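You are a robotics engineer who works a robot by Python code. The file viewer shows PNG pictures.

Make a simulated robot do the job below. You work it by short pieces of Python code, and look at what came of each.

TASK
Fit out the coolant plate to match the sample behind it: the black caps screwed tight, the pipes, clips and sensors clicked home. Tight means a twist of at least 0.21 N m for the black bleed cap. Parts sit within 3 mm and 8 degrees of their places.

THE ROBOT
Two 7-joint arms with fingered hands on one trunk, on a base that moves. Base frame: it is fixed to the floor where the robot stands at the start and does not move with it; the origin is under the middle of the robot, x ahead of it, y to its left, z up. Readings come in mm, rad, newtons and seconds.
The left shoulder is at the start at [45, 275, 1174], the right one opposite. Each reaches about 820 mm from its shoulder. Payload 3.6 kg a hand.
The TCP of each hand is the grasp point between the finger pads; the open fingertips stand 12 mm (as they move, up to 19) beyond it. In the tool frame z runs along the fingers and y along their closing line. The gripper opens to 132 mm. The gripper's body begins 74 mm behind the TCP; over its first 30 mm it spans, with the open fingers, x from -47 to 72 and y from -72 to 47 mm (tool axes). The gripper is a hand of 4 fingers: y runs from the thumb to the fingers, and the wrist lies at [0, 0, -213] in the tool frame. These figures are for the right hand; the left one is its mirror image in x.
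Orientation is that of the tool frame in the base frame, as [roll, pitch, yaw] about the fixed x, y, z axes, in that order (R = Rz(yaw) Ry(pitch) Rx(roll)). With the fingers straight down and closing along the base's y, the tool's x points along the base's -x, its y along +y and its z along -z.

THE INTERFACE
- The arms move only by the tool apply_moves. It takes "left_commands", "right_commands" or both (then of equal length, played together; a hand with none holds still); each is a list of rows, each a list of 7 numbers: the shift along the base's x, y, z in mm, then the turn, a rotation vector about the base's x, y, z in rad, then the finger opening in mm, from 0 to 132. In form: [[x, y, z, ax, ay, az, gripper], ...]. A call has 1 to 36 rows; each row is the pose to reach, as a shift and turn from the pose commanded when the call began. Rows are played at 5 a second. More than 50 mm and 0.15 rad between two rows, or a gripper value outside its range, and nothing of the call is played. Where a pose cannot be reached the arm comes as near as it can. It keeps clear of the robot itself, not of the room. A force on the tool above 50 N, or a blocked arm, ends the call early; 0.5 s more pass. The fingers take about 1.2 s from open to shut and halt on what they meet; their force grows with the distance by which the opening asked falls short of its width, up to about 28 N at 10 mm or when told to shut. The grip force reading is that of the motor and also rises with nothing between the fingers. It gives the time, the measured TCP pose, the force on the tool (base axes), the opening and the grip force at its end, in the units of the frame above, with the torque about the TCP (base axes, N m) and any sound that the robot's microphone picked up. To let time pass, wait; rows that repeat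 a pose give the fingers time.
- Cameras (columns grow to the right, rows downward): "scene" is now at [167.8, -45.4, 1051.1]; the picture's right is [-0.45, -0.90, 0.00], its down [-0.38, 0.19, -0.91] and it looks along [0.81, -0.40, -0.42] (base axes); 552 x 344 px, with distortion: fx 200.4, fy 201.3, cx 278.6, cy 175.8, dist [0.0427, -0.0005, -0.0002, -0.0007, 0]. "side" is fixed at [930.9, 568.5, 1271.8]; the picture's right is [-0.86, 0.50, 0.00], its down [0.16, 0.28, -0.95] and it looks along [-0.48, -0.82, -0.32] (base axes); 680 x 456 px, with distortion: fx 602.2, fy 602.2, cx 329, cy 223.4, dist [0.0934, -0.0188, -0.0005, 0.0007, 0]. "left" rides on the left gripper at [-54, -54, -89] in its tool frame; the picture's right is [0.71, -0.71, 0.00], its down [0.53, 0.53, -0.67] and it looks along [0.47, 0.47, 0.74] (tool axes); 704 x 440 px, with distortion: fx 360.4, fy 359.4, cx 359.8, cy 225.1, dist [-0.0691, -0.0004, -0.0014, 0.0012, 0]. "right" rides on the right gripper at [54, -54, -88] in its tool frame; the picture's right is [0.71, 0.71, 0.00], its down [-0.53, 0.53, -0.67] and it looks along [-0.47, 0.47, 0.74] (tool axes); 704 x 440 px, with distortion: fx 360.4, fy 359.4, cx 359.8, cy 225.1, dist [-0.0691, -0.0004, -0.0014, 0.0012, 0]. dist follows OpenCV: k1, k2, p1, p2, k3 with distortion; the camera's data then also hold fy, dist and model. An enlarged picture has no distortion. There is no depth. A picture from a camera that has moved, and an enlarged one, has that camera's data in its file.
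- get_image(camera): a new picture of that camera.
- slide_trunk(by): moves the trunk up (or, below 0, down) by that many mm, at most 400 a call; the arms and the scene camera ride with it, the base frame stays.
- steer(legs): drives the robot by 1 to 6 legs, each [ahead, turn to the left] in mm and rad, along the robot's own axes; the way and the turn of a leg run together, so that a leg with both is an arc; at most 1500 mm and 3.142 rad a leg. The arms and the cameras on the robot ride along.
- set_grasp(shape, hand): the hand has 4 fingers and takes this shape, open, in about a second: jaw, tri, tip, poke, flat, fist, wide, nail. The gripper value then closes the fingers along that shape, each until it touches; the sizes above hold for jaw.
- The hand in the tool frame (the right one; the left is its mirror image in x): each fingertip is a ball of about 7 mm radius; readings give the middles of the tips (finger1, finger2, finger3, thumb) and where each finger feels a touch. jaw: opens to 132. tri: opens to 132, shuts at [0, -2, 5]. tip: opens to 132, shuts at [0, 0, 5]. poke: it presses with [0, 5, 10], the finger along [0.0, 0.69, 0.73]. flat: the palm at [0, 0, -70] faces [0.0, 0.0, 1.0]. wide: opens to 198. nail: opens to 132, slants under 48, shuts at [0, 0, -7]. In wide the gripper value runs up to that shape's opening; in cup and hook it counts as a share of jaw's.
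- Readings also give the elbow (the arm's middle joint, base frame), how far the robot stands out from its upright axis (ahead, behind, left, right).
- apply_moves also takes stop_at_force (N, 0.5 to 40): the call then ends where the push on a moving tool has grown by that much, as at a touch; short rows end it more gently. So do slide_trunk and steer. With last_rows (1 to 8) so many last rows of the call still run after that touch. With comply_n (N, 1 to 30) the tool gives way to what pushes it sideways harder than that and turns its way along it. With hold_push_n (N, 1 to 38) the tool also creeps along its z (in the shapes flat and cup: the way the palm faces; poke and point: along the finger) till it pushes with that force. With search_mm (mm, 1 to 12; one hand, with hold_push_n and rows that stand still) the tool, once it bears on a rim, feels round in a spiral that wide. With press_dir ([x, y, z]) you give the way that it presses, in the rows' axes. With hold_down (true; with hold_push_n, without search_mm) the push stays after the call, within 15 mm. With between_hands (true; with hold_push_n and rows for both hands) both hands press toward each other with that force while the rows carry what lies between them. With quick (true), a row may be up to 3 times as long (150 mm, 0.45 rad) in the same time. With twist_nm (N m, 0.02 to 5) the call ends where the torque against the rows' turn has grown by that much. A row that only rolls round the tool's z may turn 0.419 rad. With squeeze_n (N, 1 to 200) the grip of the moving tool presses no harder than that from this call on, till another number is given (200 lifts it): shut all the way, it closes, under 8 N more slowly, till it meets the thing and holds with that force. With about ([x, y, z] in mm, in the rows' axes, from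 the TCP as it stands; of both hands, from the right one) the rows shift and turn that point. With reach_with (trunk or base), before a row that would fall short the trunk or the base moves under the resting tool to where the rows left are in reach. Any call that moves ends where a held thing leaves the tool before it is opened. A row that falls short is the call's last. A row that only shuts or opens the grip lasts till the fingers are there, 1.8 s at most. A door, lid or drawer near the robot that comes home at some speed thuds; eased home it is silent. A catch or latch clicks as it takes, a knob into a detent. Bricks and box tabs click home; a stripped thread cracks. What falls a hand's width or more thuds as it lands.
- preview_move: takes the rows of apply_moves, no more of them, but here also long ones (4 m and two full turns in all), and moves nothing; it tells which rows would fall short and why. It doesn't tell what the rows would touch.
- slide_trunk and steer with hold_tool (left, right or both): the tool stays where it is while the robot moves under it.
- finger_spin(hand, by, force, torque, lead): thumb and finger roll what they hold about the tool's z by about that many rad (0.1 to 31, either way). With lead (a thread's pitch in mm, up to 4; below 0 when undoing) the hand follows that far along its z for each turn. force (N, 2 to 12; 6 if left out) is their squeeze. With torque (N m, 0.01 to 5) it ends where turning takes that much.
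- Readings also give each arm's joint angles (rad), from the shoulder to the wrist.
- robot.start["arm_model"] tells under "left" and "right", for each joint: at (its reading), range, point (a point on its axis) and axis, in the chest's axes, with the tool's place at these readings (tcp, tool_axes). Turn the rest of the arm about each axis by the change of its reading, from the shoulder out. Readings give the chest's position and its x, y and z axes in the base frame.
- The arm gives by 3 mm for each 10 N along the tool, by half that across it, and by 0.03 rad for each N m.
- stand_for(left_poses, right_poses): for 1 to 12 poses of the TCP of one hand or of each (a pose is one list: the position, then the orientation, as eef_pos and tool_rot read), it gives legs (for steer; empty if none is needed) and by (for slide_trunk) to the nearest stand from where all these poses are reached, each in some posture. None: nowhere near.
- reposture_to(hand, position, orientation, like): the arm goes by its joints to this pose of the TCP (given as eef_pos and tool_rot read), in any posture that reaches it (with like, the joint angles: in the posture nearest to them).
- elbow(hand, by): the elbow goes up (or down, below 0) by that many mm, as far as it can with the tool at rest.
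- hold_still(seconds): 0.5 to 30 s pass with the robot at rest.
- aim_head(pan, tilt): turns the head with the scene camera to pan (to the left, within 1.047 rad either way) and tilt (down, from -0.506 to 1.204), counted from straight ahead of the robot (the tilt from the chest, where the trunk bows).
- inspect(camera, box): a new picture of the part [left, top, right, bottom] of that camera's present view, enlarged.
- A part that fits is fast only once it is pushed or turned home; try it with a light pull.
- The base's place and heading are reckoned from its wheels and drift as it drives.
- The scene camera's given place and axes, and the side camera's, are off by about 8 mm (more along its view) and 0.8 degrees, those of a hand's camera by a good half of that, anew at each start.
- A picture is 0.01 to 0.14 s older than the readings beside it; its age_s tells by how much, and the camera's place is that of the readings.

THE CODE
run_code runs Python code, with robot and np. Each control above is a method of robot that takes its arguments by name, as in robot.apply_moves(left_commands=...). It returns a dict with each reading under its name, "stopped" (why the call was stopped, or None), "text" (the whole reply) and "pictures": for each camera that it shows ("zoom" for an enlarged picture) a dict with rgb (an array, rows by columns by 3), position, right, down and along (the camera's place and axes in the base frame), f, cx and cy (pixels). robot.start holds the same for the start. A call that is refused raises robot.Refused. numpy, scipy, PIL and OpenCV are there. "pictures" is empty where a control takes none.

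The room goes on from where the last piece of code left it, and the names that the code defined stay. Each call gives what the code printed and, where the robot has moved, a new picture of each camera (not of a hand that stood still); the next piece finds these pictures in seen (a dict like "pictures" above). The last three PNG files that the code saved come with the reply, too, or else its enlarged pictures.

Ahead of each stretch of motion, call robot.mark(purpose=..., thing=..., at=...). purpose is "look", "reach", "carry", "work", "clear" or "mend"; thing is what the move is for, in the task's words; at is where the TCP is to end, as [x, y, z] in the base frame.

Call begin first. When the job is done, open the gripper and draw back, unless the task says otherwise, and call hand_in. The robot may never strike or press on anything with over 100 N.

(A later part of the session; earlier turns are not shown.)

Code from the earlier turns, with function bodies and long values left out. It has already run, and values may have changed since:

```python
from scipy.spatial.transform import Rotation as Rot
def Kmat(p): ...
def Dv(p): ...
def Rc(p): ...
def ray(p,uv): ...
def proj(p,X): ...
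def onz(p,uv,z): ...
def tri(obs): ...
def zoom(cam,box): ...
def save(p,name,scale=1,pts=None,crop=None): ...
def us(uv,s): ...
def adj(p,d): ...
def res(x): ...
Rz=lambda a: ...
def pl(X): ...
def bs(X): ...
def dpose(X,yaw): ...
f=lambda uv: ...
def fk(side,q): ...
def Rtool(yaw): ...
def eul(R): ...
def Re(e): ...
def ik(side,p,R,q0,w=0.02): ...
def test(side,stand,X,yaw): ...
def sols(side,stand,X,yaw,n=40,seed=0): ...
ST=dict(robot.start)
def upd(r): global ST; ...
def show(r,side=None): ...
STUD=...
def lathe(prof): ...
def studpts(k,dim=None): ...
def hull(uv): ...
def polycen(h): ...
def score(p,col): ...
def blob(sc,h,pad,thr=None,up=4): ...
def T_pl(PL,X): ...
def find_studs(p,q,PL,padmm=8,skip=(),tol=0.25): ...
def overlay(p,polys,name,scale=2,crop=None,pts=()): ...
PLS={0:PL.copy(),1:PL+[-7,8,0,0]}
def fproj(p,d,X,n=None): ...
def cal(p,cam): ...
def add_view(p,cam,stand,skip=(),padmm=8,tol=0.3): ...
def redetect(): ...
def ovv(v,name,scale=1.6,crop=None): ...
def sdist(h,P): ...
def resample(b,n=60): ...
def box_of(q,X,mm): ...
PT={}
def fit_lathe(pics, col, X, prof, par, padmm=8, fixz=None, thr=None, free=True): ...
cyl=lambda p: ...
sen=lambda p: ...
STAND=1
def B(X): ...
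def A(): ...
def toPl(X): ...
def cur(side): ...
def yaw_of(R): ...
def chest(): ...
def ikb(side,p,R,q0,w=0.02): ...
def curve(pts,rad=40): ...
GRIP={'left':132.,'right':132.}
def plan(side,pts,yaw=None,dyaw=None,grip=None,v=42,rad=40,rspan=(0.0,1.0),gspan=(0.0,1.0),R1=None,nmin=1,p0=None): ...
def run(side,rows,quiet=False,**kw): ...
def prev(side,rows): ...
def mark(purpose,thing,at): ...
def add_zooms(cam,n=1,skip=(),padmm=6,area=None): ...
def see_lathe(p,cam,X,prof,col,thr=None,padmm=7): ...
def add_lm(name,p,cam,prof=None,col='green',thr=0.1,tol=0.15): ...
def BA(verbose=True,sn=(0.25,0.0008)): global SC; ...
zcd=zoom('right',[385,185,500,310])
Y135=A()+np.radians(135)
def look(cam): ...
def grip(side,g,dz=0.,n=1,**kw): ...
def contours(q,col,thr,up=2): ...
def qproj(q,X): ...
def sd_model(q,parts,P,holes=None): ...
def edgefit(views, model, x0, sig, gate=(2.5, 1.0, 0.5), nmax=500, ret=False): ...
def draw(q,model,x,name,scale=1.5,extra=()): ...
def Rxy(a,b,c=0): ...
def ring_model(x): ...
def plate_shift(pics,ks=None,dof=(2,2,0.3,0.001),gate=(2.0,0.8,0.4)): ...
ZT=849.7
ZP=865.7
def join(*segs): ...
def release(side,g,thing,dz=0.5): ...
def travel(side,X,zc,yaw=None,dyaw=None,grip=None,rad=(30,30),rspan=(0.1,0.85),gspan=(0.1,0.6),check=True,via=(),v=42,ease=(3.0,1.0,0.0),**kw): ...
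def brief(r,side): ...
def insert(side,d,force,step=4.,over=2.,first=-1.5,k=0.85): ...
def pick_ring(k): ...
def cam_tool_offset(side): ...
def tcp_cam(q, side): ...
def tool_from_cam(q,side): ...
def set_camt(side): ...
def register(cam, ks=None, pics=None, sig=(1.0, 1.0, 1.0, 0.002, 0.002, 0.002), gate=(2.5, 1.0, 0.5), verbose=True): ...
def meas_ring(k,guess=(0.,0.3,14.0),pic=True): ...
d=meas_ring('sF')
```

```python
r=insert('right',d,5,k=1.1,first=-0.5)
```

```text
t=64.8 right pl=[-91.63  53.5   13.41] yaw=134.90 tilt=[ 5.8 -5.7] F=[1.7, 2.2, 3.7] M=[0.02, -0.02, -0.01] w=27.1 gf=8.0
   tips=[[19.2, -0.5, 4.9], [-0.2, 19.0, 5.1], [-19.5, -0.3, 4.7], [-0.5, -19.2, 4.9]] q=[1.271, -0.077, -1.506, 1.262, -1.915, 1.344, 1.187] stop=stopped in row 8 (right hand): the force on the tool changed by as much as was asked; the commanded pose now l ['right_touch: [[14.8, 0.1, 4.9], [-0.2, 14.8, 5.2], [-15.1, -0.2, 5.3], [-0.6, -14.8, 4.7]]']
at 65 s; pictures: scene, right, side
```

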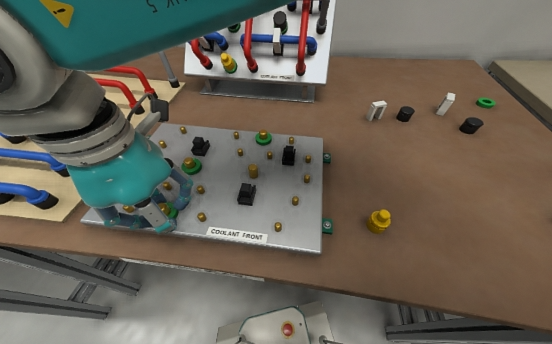

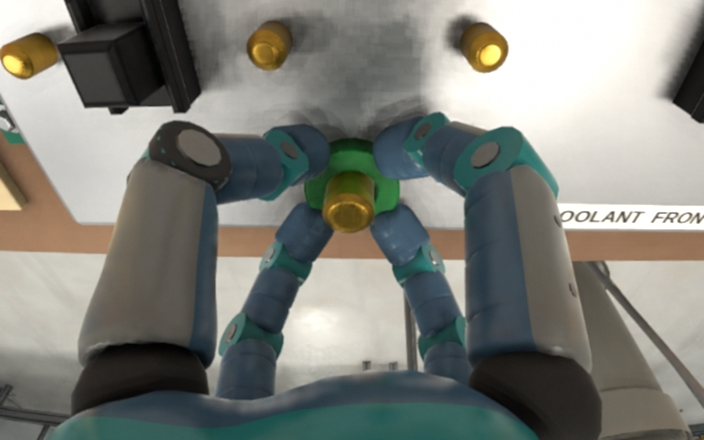

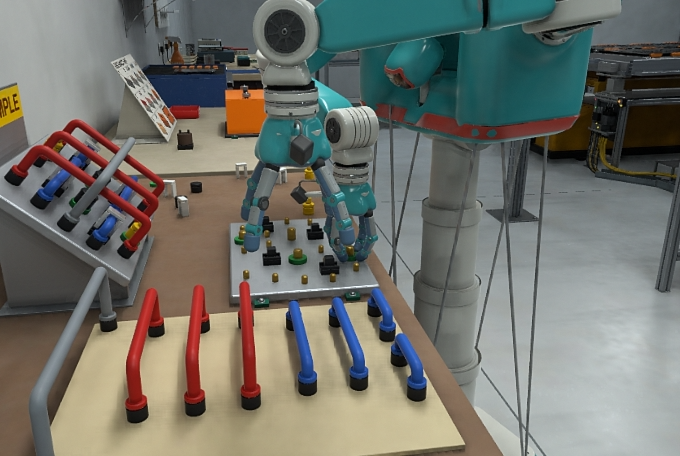

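```python
release('right',44,'green seal'); r=pick_ring('ring_d')
mark('carry','green seal',B([0,-55,14]))
r=travel('right',B([0,-55,40]),ZP+64,yaw=Y135,rad=(22,18))
d=meas_ring('c2')
```

```text
t=71.2 right pl=[ 296.61 -546.85   10.61] yaw=134.95 tilt=[-1.6 -1.4] F=[0.3, -0.5, 0.2] M=[0.02, 0.0, -0.03] w=45.6 gf=0.1
   tips=[[28.2, 0.2, 5.0], [1.0, 27.9, 4.4], [-29.0, -0.6, 5.2], [-0.8, -28.8, 5.3]] q=[0.916, 1.126, -1.335, 0.864, -1.407, 1.105, -0.559] stop=None []
seal at [ 543.11 -947.49  849.65] was [ 541.13 -946.42  849.8 ] 0.067
corr [  1.88   0.27 -11.78]
t=73.8 right pl=[ 298.15 -544.44   -4.69] yaw=134.95 tilt=[-1.6 -1.4] F=[-0.8, 0.3, 0.2] M=[0.04, -0.03, 0.0] w=28.2 gf=7.7
   tips=[[19.3, -0.3, 3.9], [0.2, 18.6, 4.5], [-18.8, 0.3, 4.8], [-0.6, -19.7, 3.6]] q=[0.906, 1.087, -1.333, 0.808, -1.403, 1.093, -0.581] stop=None ['right_mean force: [-0.1, -0.03, 0.84]', 'right_touch: [[15.3, 0.4, 4.7], [-0.3, 14.9, 5.4], [-15.1, 0.2, 4.7], [0.1, -15.2, 3.2]]']
t=78.5 right pl=[  0.63 -55.2   41.51] yaw=135.24 tilt=[3.4 2.2] F=[0.1, 0.3, 0.3] M=[-0.02, -0.01, 0.04] w=27.9 gf=7.7
   tips=[[19.3, -0.3, 3.9], [0.5, 19.1, 4.1], [-18.7, -0.3, 3.8], [-0.6, -19.7, 3.6]] q=[1.251, 0.368, -1.482, 1.646, -1.881, 1.353, 1.114] stop=None ['right_touch: [[15.3, -0.1, 3.8], [0.3, 13.6, 3.6], [-14.7, -1.0, 4.0], [-0.2, -15.0, 4.4]]']
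reg right [ 0.03 -0.54 -0.2 ] [-0.9  2.6  0.4] inl 557 / 889 studs 10
reg scene [-0.12  0.16  0.14] [-1.5  0.7  0.1] inl 1430 / 1867 studs 17
hand [  0.32 -54.81  29.22] head [  1.13 -54.7   29.45] both [  0.75 -54.88  29.89] tool [ 0.71 -0.65 13.18] d [ -0.75   0.15 -29.89]
at 78 s; pictures: scene, right, side, a.png
```

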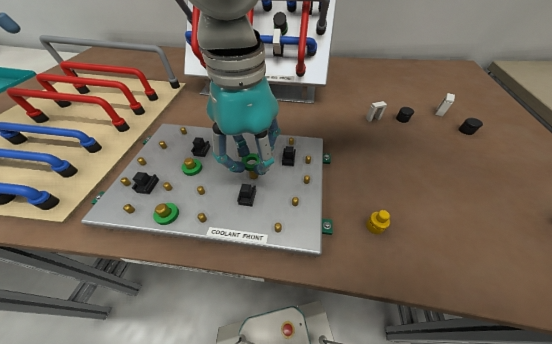

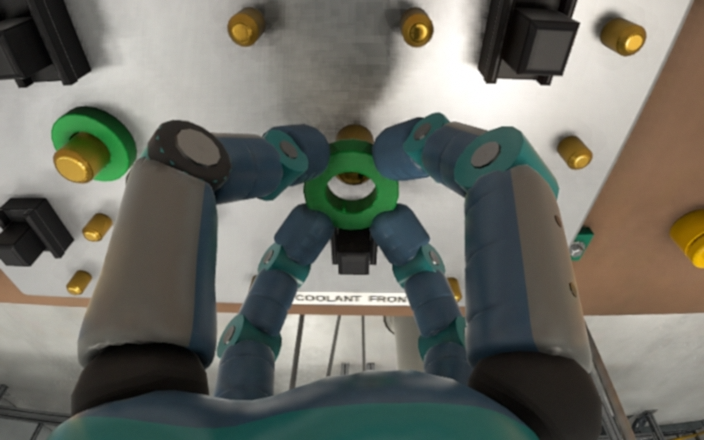

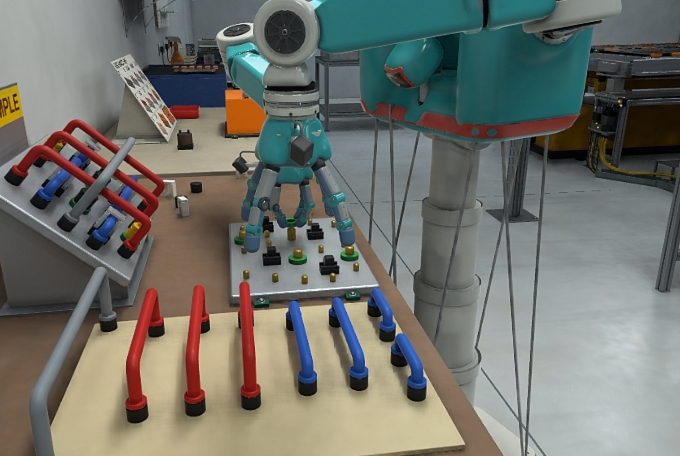

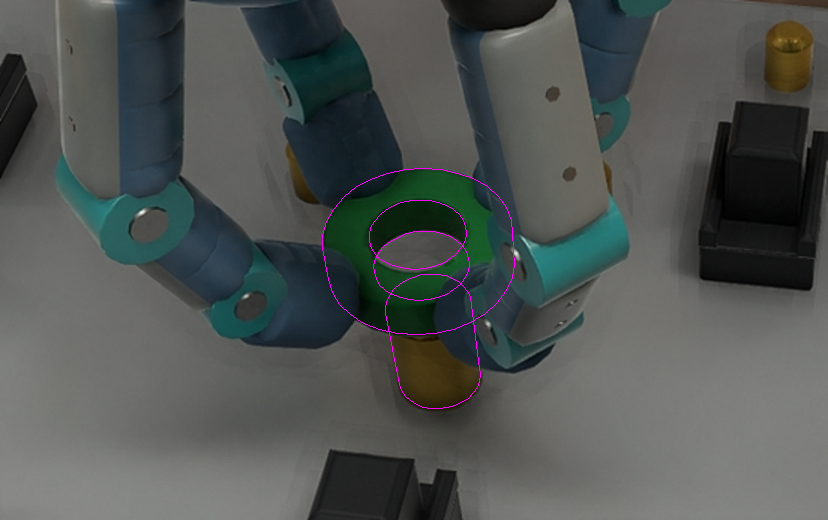

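```python
r=insert('right',d+Rz(A())@[0,-0.7,0],5,k=1.0)
```

```text
t=81.2 right pl=[ -0.55 -56.3   11.71] yaw=135.24 tilt=[4.3 0.2] F=[1.0, -0.6, 3.5] M=[-0.01, -0.01, -0.05] w=28.3 gf=7.8
   tips=[[19.3, -0.3, 3.9], [0.5, 19.1, 4.1], [-18.7, -0.3, 3.8], [-0.6, -19.7, 3.6]] q=[1.208, 0.339, -1.518, 1.592, -1.927, 1.311, 1.1] stop=stopped in row 10 (right hand): the force on the tool changed by as much as was asked; the commanded pose now  ['right_touch: [[15.1, 0.2, 5.2], [-0.3, 14.5, 4.9], [-14.2, 0.7, 5.0], [-0.1, -15.8, 4.5]]']
at 81 s; pictures: scene, right, side
```

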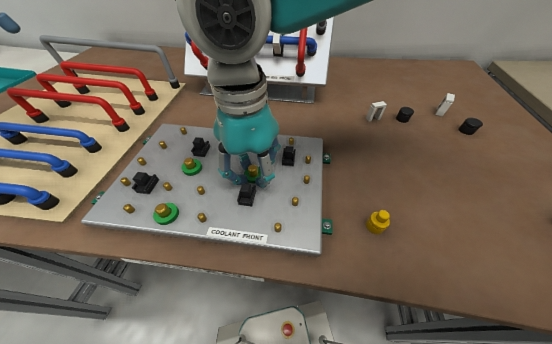

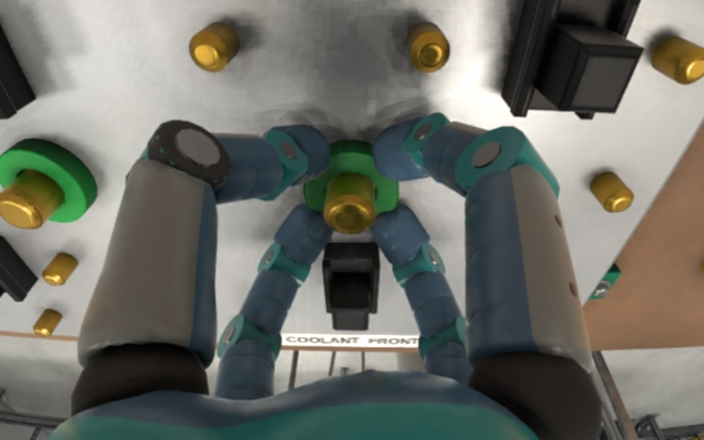

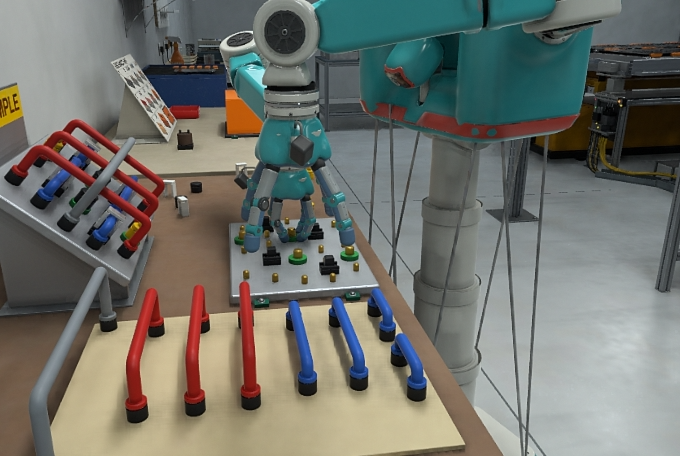

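```python
SENP=[(12,0),(12,22.5),(11,23.5)]; SENT=[(6,23),(6,37),(5,38)]
def sen_model(x):
    R=Rxy(x[3],x[4]); t=lambda W:(W-[0,0,15])@R.T+[0,0,15]+x[:3]
    return [t(lathe(SENP)),t(lathe(SENT))],None
release('right',42,'green seal')
X=PT['sen_a']; mark('reach','yellow sensor',X+[0,0,21])
r=travel('right',np.r_[X[:2],ZT+42],ZP+64,yaw=Y135,grip=42,rad=(22,25),ease=(2.0,0.0))
q=cal(zoom('right',[270,80,450,300]),'right')
x,info=edgefit([(q,contours(q,'yellow',0.7))],sen_model,np.r_[X[:2],ZT,0,0],[2,2,0.3,0.001,0.001],gate=(4,1.5,0.6)); print(x,X,info)
draw(q,sen_model,x,'a.png')
```

```text
t=85.6 right pl=[ -58.53 -250.43   26.41] yaw=135.24 tilt=[-3.9 -1.1] F=[-0.8, 0.0, 0.2] M=[-0.01, 0.01, 0.01] w=42.5 gf=0.1
   tips=[[28.2, -0.2, 6.2], [-0.3, 28.3, 6.4], [-28.2, 0.1, 5.6], [0.6, -28.4, 4.5]] q=[1.047, 0.866, -1.628, 2.33, -2.185, 1.34, 1.33] stop=None []
[ 316.56 -545.49  849.85   -0.     -0.  ] [ 316.51 -545.8   849.79] {'n': [500], 'mad': 0.088, 'sd': array([0.11, 0.06, 0.19, 0.  , 0.  ])}
at 86 s; pictures: scene, right, side, a.png
```

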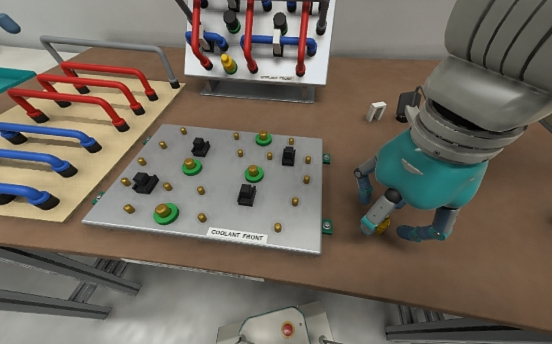

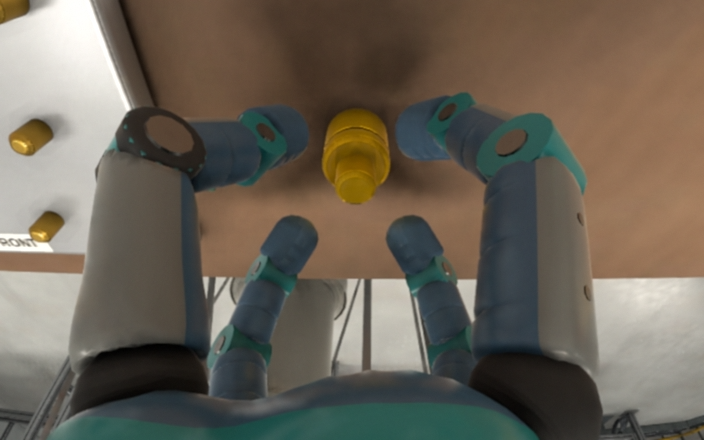

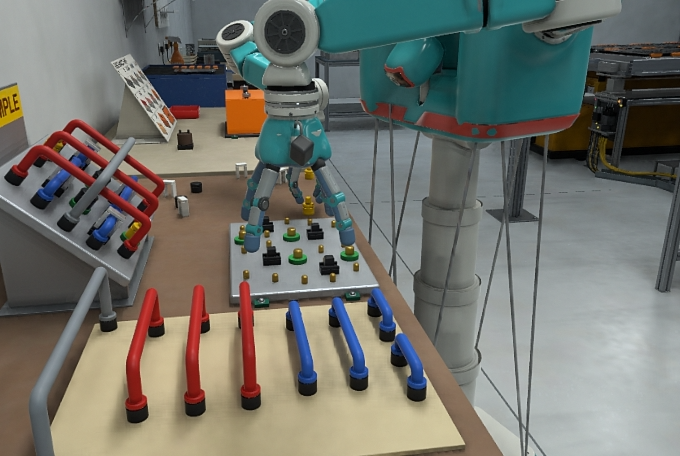

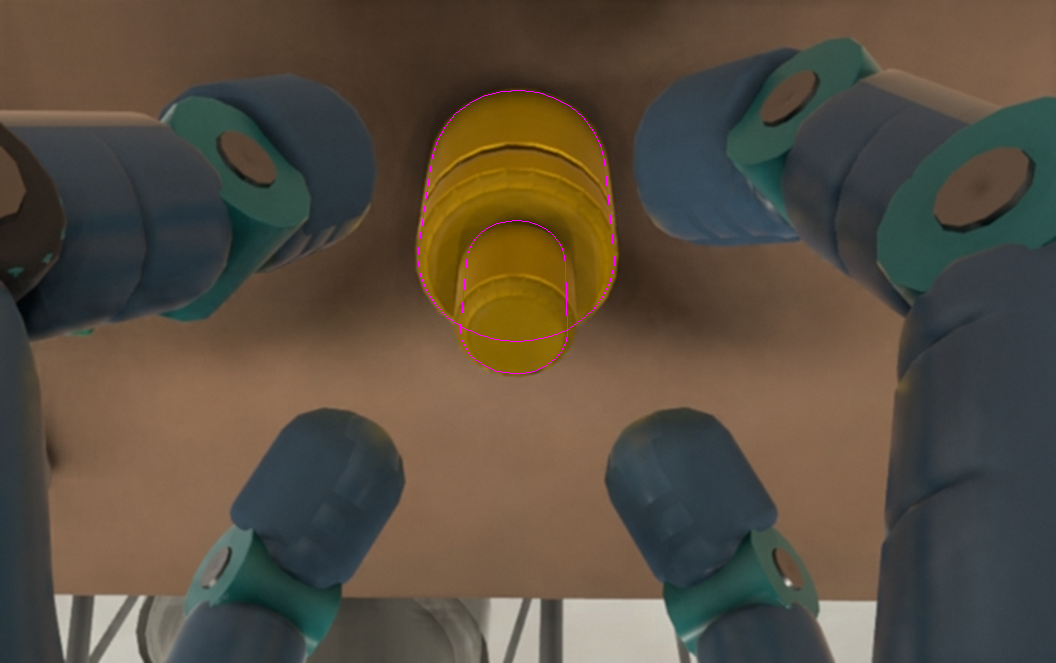

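```python
SENP=[(12.2,0),(12.2,22.5),(11.2,23.5)]; SENT=[(6.5,23),(6.5,37),(5.5,38)]
def down_to(side,q,X,h,k=0.8,v=7):
    P,R=cur(side); Pc=tcp_cam(q,side); T=P+(np.r_[X[:2],X[2]+h]-Pc)*[k,k,1]; print('corr',T-P)
    run(side,plan(side,[np.r_[T[:2],(T[2]+P[2])/2],T],v=v,rad=4),quiet=True)
down_to('right',q,x[:3],23.5)
r=grip('right',0,n=2,squeeze_n=20)
q=cal(zoom('right',[270,110,450,290]),'right'); P=tcp_cam(q,'right'); R=tool_from_cam(q,'right')
x,info=edgefit([(q,contours(q,'yellow',0.7))],sen_model,np.r_[P+R@[0,0,23.5],0,0],[2,2,0.5,0.02,0.02]); print(x,R.T@(x[:3]-P),info); draw(q,sen_model,x,'a.png')
```

```text
corr [  1.21  -1.63 -20.16]
t=88.7 right pl=[ -55.63 -252.1     6.11] yaw=135.24 tilt=[-3.9 -1.1] F=[0.4, -0.3, 0.5] M=[-0.02, 0.02, -0.01] w=22.7 gf=20.2
   tips=[[15.1, 0.2, 5.2], [-0.4, 15.7, 3.9], [-16.3, -0.2, 4.9], [0.7, -16.3, 3.6]] q=[1.009, 0.852, -1.648, 2.278, -2.231, 1.311, 1.304] stop=None ['right_mean force: [0.0, -0.05, 0.45]', 'right_touch: [[11.7, 0.5, 5.1], [0.3, 12.0, 3.9], [-13.3, 0.5, 4.4], [0.1, -13.0, 4.3]]']
[ 318.97 -546.59  849.77   -0.     -0.  ] [ 0.24 -1.05 23.21] {'n': [500], 'mad': 0.043, 'sd': array([0.17, 0.09, 0.25, 0.01, 0.01])}
at 89 s; pictures: scene, right, side, a.png
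```

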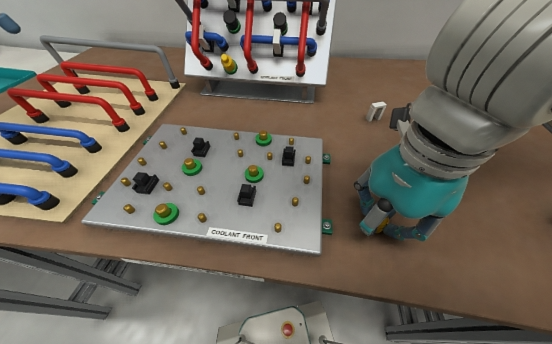

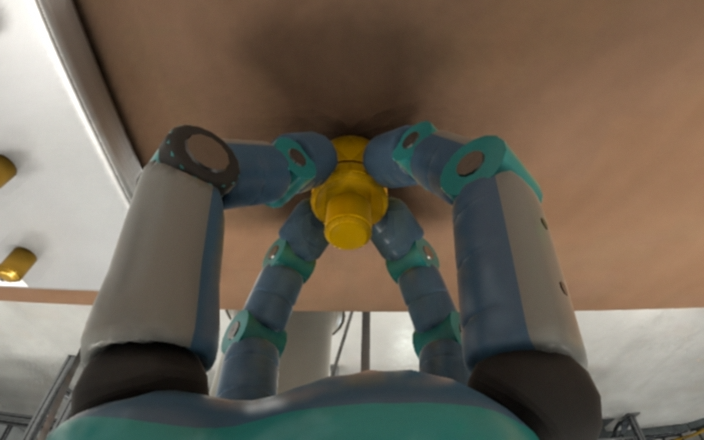

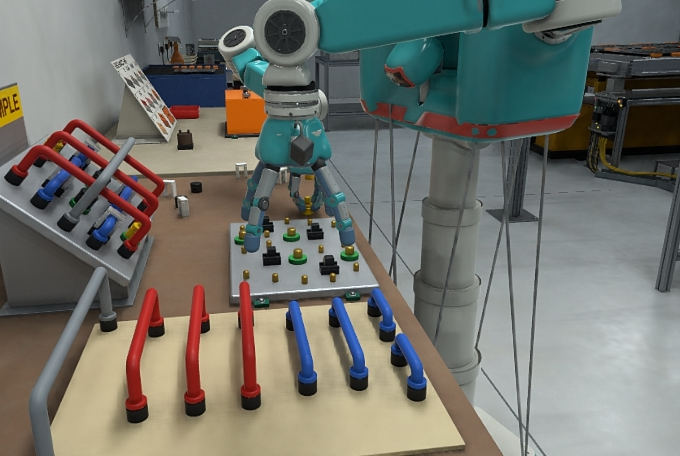

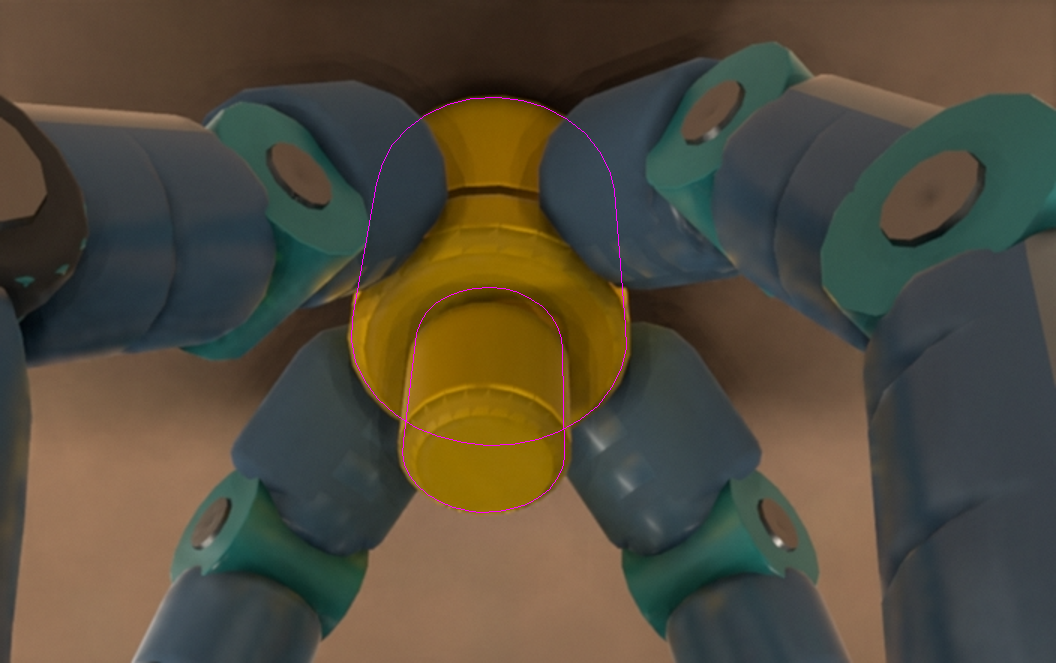

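```python
def meas_round(k,model,col,thr,guess,pic=True,zrest=7.5,box=[270,100,450,290]):
    zz=zoom('right',box)
    fr=register('right',pics=[look('right'),zz]); fh=register('scene')
    qz=fr(zz); P=tcp_cam(qz,'right'); R=tool_from_cam(qz,'right')
    x,i1=edgefit([(qz,contours(qz,col,thr))],model,np.r_[P+R@guess,0,0],[2,2,0.5,0.02,0.02])
    zh=fh(zoom('scene',box_of(cal(look('scene'),'scene'),x[:3]+[0,0,10],45)))
    xb,i4=edgefit([(qz,contours(qz,col,thr)),(zh,contours(zh,col,thr))],model,x,[2,2,1,0.02,0.02],gate=(1.5,0.7))
    d=B([*STUD[k],zrest])-xb[:3]
    print('hand',toPl(x[:3]),'both',toPl(xb[:3]),'tilt',np.round(xb[3:],3),'tool',R.T@(xb[:3]-P),i4['n'],i4['mad'],'d',d)
    if pic: draw(zh,model,xb,'a.png',1.5,extra=[T_pl(PLS[STAND],studpts(k)+[*STUD[k],0])])
    return d
mark('carry','yellow sensor',B([-90,55,31]))
r=travel('right',B([-90,55,49]),ZP+70,yaw=Y135,rad=(22,15))
d=meas_round('sF',sen_model,'yellow',0.85,[0.24,-1.05,23.2])
```

```text
t=92.2 right pl=[-89.92  54.91  48.21] yaw=134.84 tilt=[ 1.2 -0.1] F=[-0.5, 0.4, -0.4] M=[0.0, 0.03, 0.03] w=22.7 gf=19.7
   tips=[[15.1, 0.2, 5.2], [-0.4, 15.7, 3.9], [-16.1, 0.0, 4.2], [0.7, -16.3, 3.6]] q=[1.318, -0.049, -1.443, 1.319, -1.88, 1.414, 1.206] stop=None ['right_touch: [[11.8, -0.1, 5.2], [0.6, 11.9, 3.5], [-12.6, -0.1, 3.9], [-0.3, -12.1, 3.9]]']
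reg right [-0.02  0.57 -0.51] [0.4 0.5 0.4] inl 353 / 720 studs 6
reg scene [ 0.   -0.34 -0.29] [0.6 0.6 0.6] inl 1420 / 1966 studs 17
hand [-88.46  55.73  26.67] both [-88.82  55.73  26.21] tilt [-0.01 -0.01] tool [ 0.67 -1.16 23.56] [500, 191] 0.111 d [ -1.37  -0.26 -18.71]
at 92 s; pictures: scene, right, side, a.png
```

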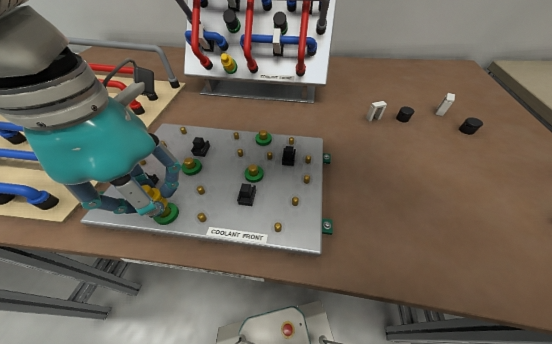

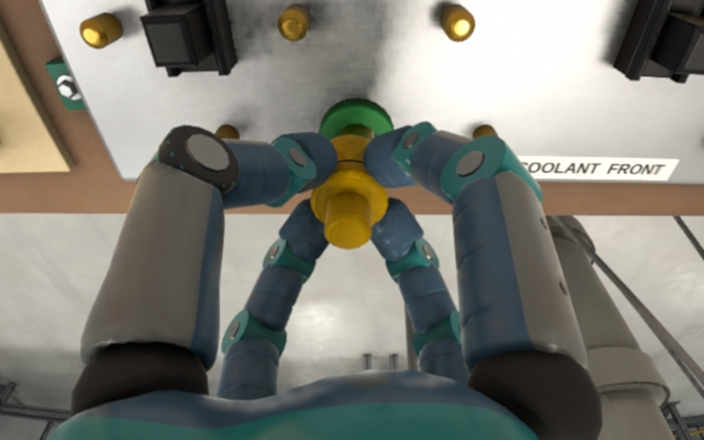

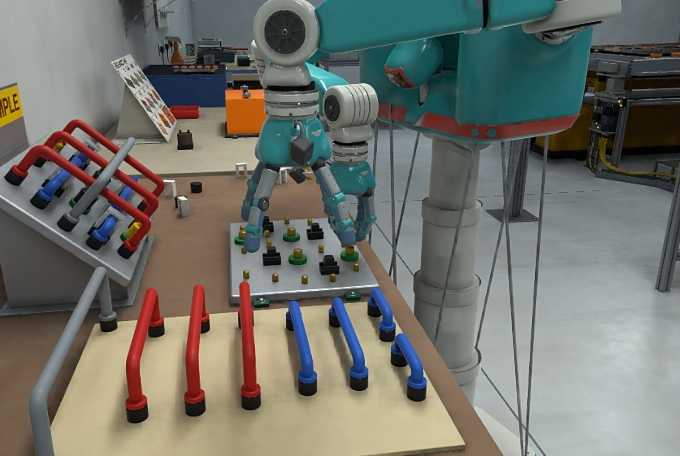

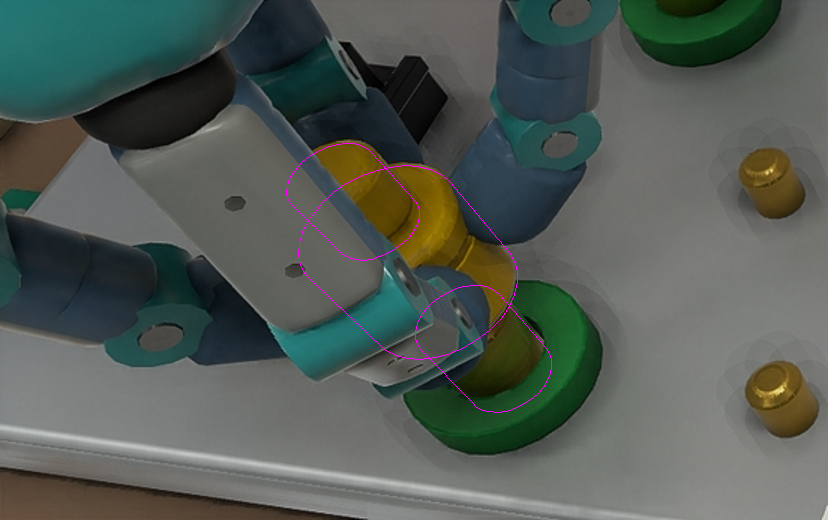

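```python
r=insert('right',d+Rz(A())@[0,-0.6,0],6,k=1.0,step=3)
print(r['text'].split('\n')[-3:])
```

```text
t=94.5 right pl=[-88.95  53.78  29.81] yaw=134.67 tilt=[-1.2  0.1] F=[0.9, -2.0, 5.1] M=[-0.03, -0.04, 0.01] w=22.3 gf=20.2
   tips=[[15.1, 0.2, 5.2], [-0.4, 15.7, 3.9], [-16.1, 0.0, 4.2], [0.7, -16.3, 3.6]] q=[1.288, -0.065, -1.473, 1.288, -1.901, 1.382, 1.196] stop=None ['heard: snap', 'right_touch: [[11.8, -0.6, 4.8], [-0.2, 11.8, 4.2], [-12.8, 0.0, 3.4], [0.4, -13.0, 4.0]]']
['chest axes: [[0.9999, -0.0145, -0.0051], [0.0145, 0.9999, 0.0001], [0.005, -0.0002, 1.0]]', 'head pan, tilt: [-0.201, 0.901]', 'heard: snap']
at 94 s; pictures: scene, right, side
```

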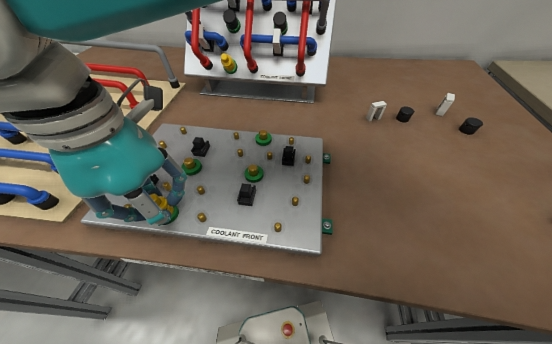

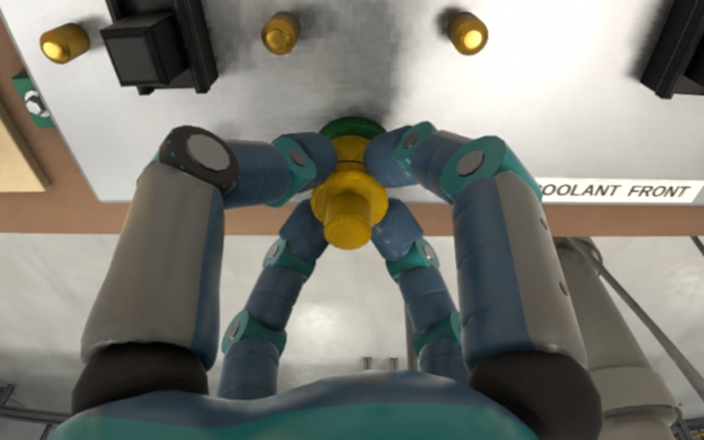

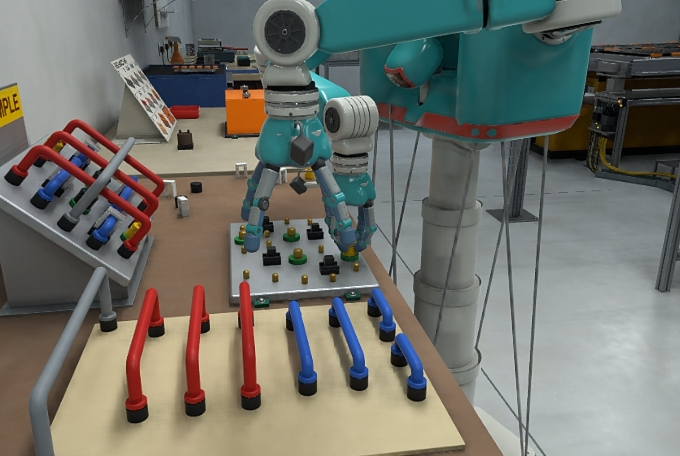

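```python
def zrows(side,zs,xy=(0,0)): return [[float(xy[0]),float(xy[1]),float(z_),0,0,0,GRIP[side]] for z_ in zs]
mark('work','yellow sensor',cur('right')[0])
r=run('right',zrows('right',[-1,-2,-2]))
r=run('right',zrows('right',[2.5,4,5,5.2,5.2]))
d=meas_round('sF',sen_model,'yellow',0.85,[0.24,-1.05,23.2])
```

```text
t=95.6 right pl=[-88.95  53.78  29.51] yaw=134.67 tilt=[ 1.2 -0.1] F=[1.0, 0.4, 8.6] M=[-0.01, -0.01, 0.01] w=22.4 gf=19.9
   tips=[[15.1, 0.2, 5.2], [-0.4, 15.7, 3.9], [-16.1, 0.0, 4.2], [0.7, -16.3, 3.6]] q=[1.288, -0.063, -1.473, 1.29, -1.902, 1.379, 1.197] stop=None ['right_touch: [[11.3, 0.4, 5.9], [-0.7, 12.2, 3.1], [-13.0, -0.4, 3.6], [0.4, -12.6, 3.9]]']
t=97.1 right pl=[-88.97  53.56  30.31] yaw=134.67 tilt=[-1.2  0.1] F=[0.1, 2.1, -2.8] M=[0.01, -0.01, 0.04] w=22.1 gf=20.3
   tips=[[15.1, 0.2, 5.2], [-0.4, 15.7, 3.9], [-16.1, 0.0, 4.2], [0.7, -16.3, 3.6]] q=[1.29, -0.061, -1.473, 1.293, -1.899, 1.382, 1.199] stop=None ['right_touch: [[12.6, 0.6, 5.0], [0.3, 11.6, 4.6], [-13.1, -0.1, 4.0], [-0.7, -12.4, 4.7]]']
reg right [ 0.64 -1.13 -0.39] [-0.3 -0.4  1.1] inl 189 / 400 studs 4
reg scene [ 0.04 -0.01 -0.17] [-0.6  0.8  0.3] inl 1543 / 2120 studs 18
hand [-90.14  54.77   8.13] both [-90.31  54.87   7.93] tilt [0.01 0.01] tool [ 0.08 -1.21 23.8 ] [500, 275] 0.094 d [ 0.33  0.01 -0.43]
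at 97 s; pictures: scene, side, a.png
```

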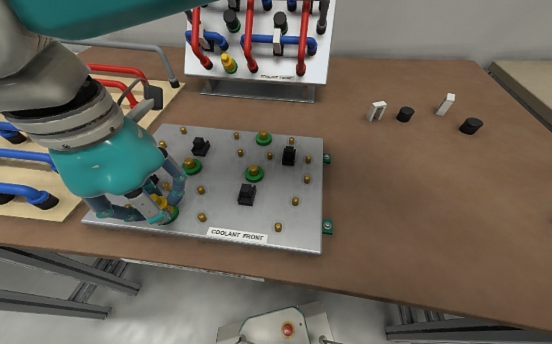

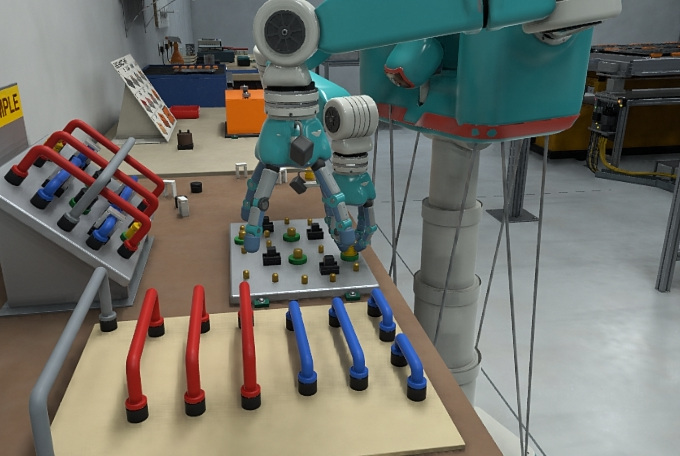

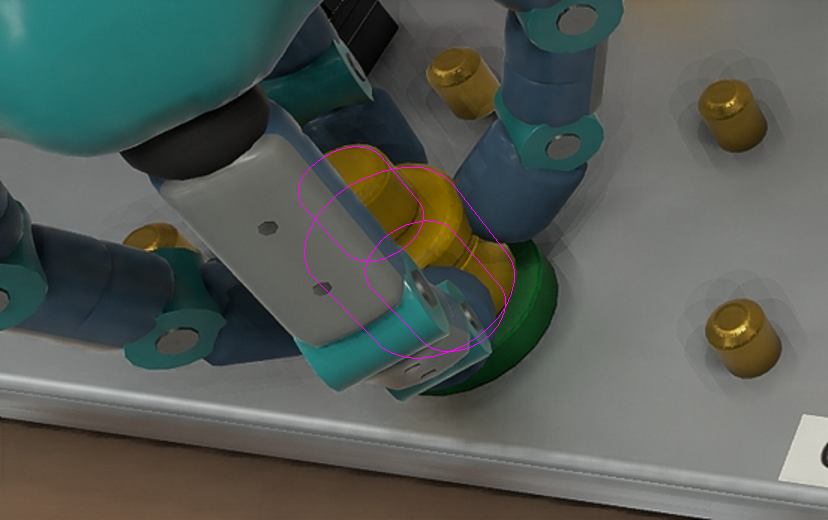

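```python
q=cal(zcd,'right'); X0=onz(q,us((575,445),1.5),ZT)
x,info=edgefit([(q,contours(q,'yellow',0.8))],sen_model,np.r_[X0[:2],ZT,0,0],[4,4,0.3,0.001,0.001],gate=(6,2,0.8)); print(x,toPl(x[:3]),info); draw(q,sen_model,x,'a.png',1)
PT['sen_b']=np.r_[x[:2],ZT]
release('right',42,'yellow sensor',dz=-0.5)
X=PT['sen_b']; P,R=cur('right')
for yw in (135,180,90):
    rows=plan('right',[np.r_[P[:2],ZP+74],B([0,-330,74]),np.r_[X[:2],ZP+60],X+[0,0,23]],yaw=A()+np.radians(yw),rad=[20,100,25]); prev('right',rows)
rows=plan('right',[np.r_[P[:2],ZP+74],np.r_[X[:2],ZP+60],X+[0,0,23]],yaw=Y135,rad=[20,25]); prev('right',rows)
```

```text
[ 169.02 -812.29  849.64   -0.      0.  ] [ -99.54 -553.32  -16.15] {'n': [425], 'mad': 0.166, 'sd': array([0.35, 0.06, 0.29, 0.  , 0.  ])}
20 rows: right hand would fall short: row 14, 15, 16, 17, 18, 19, 20 (row 14: joint 3, 4 at its end (1 is at the shoulder); short by 28.0 mm and 0.0 rad; another posture of the arm reaches the last pose; with reach_with the robot looks for a place from which the rows are in reach)
20 rows: right hand would fall short: row 14, 15, 16, 17, 18 (row 14: joint 4, 6 at its end (1 is at the shoulder); short by 10.0 mm and 0.017 rad; another posture of the arm reaches the last pose; with reach_with the robot looks for a place from which the rows are in reach)
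20 rows: right hand would fall short: row 14, 15, 16, 17, 18 (row 14: joint 4, 6 at its end (1 is at the shoulder); short by 10.0 mm and 0.017 rad; another posture of the arm reaches the last pose; with reach_with the robot looks for a place from which the rows are in reach)
19 rows: right hand would fall short: row 10, 11, 12, 13, 14, 15, 16, 17, 18, 19 (row 10: joint 4 at its end (1 is at the shoulder); short by 7.0 mm and 0.0 rad; another posture of the arm reaches the last pose; with reach_with the robot looks for a place from which the rows are in reach)
at 98 s; pictures: scene, right, side, a.png
```

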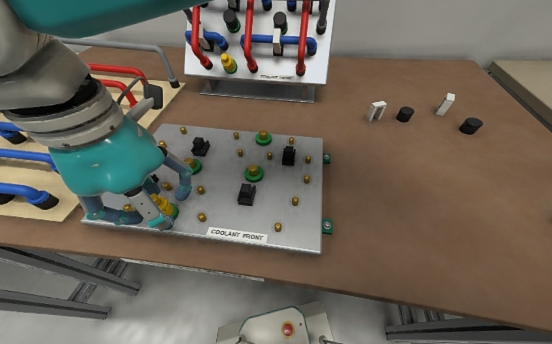

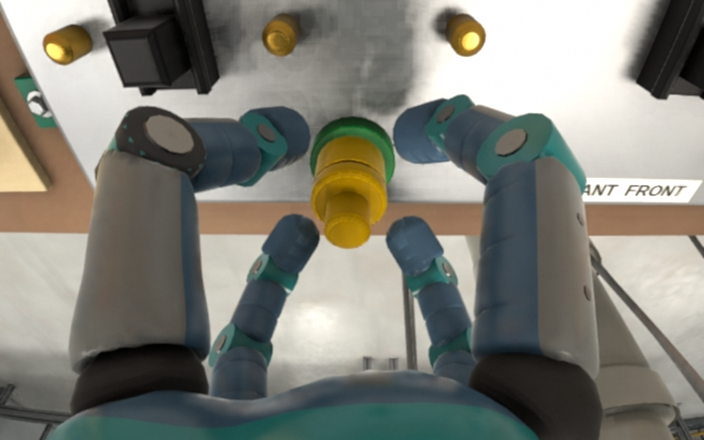

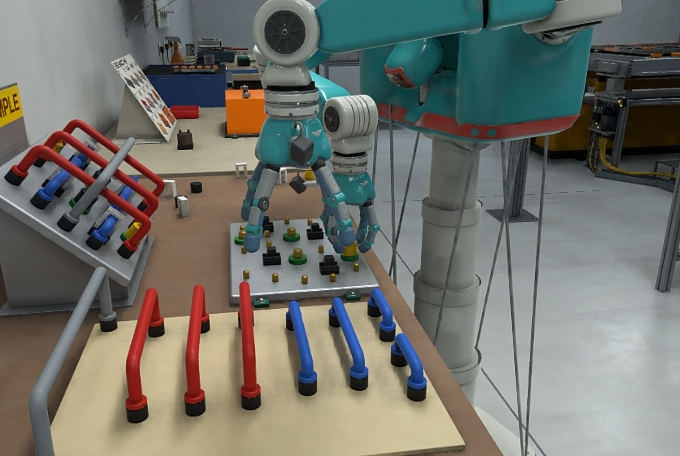

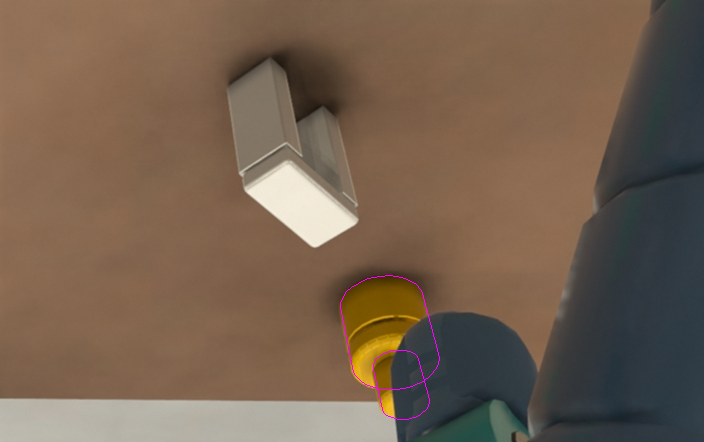

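```python
X=PT['sen_b']; P,R=cur('right')
for dz in (30,45,60):
  for yw in (135,180):
    o=np.array([0,0,-dz])
    pts=[np.r_[P[:2],ZP+74]+o,B([10,-350,66])+o,B([-10,-480,62])+o,np.r_[X[:2],ZP+56]+o,X+[0,0,23]+o]
    rows=plan('right',pts,yaw=A()+np.radians(yw),rad=[20,100,50,20]); print(dz,yw,end=' '); prev('right',rows)
for dz in (45,60):
  for k,Y in [('clipFL',B([-45,110,45])),('clipBL',B([45,55,45])),('c1',B([0,55,25]))]:
    q,e,el=ikb('right',Y-[0,0,dz],Rtool(A()+np.radians(135)),ST['right_joint angles']); print(dz,k,q,round(e,1))
```

```text
30 135 20 rows: every row is in reach
30 180 20 rows: every row is in reach
45 135 20 rows: every row is in reach
45 180 20 rows: every row is in reach
60 135 20 rows: every row is in reach
60 180 20 rows: every row is in reach
45 clipFL [ 1.3  -0.34 -1.43  0.61 -1.85  1.28  0.79] 0.0
45 clipBL [ 1.27 -0.08 -1.42  0.78 -1.83  1.28  0.69] 0.0
45 c1 [ 1.23 -0.09 -1.48  0.9  -1.87  1.26  0.84] 0.0
60 clipFL [ 1.28 -0.39 -1.44  0.51 -1.85  1.25  0.74] 0.0
60 clipBL [ 1.25 -0.11 -1.43  0.71 -1.83  1.25  0.66] 0.0
60 c1 [ 1.2  -0.12 -1.49  0.84 -1.88  1.23  0.81] 0.0
at 98 s; pictures: scene, side
```

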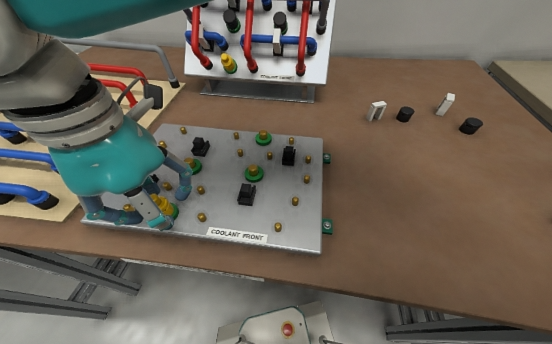

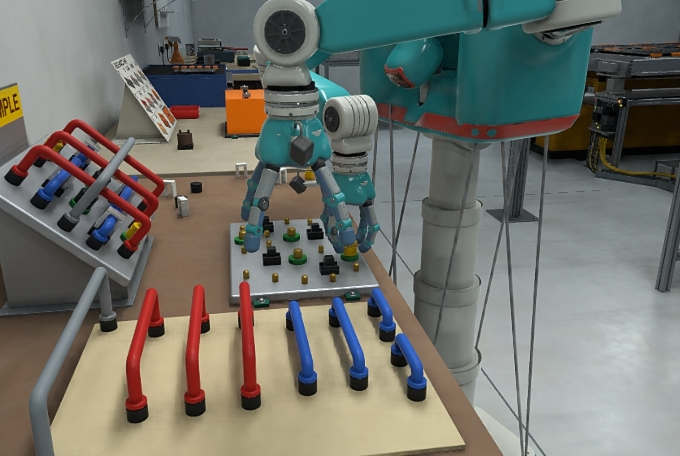

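```python
mark('clear','yellow sensor',cur('right')[0]+[0,0,35])
r=upd(robot.slide_trunk(by=35)); brief(r,'right'); brief(r,'left')
X=PT['sen_b']; P,R=cur('right'); mark('reach','yellow sensor',X+[0,0,23.5])
rows=plan('right',[np.r_[P[:2],ZP+76],B([10,-350,68]),B([-10,-480,64]),np.r_[X[:2],ZP+58],X+[0,0,46]],yaw=Y135,rad=[12,100,50,18])
rows+=[rows[-1][:2]+[rows[-1][2]-e]+rows[-1][3:] for e in (2,4)]
if prev('right',rows): r=run('right',rows)
q=cal(zoom('right',[270,80,450,300]),'right')
x,info=edgefit([(q,contours(q,'yellow',0.7))],sen_model,np.r_[X[:2],ZT,0,0],[3,3,0.3,0.001,0.001],gate=(5,1.5,0.6)); print(x,X,info)
draw(q,sen_model,x,'a.png')
```

```text
t=99.5 right pl=[-91.11  53.27  65.51] yaw=134.67 tilt=[-2.  2.] F=[0.4, 0.0, -0.4] M=[0.02, 0.01, 0.01] w=43.4 gf=0.1
   tips=[[27.0, -0.1, 4.3], [-0.2, 27.5, 5.4], [-27.1, 0.5, 5.0], [-1.1, -27.0, 4.8]] q=[1.372, -0.059, -1.559, 1.293, -1.798, 1.299, 1.223] stop=None []
t=99.5 left pl=[ 32.3  343.46 202.81] yaw=135.13 tilt=[-1.4  5.5] F=[-1.0, -0.6, 0.6] M=[-0.04, -0.04, -0.01] w=131.9 gf=0.0
   tips=[[-72.8, 0.4, 5.2], [0.1, 72.7, 5.5], [72.3, -0.3, 5.0], [-0.3, -73.8, 4.4]] q=[1.264, 1.021, -1.236, 1.351, -1.571, 1.48, 1.014] stop=None []
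21 rows: every row is in reach
t=103.9 right pl=[-101.15 -553.63   26.91] yaw=135.18 tilt=[3.4 2.2] F=[-0.3, -1.0, -0.5] M=[-0.01, -0.01, -0.02] w=43.4 gf=0.0
   tips=[[27.0, -0.1, 4.3], [-0.2, 27.5, 5.4], [-27.1, 0.5, 5.0], [-1.1, -27.0, 4.8]] q=[0.75, 1.785, -2.065, 2.384, -2.726, 0.607, 0.906] stop=None []
[ 171.61 -812.47  849.56    0.      0.  ] [ 169.02 -812.29  849.7 ] {'n': [500], 'mad': 0.08, 'sd': array([0.1 , 0.06, 0.2 , 0.  , 0.  ])}
at 104 s; pictures: scene, right, left, side, a.png
```

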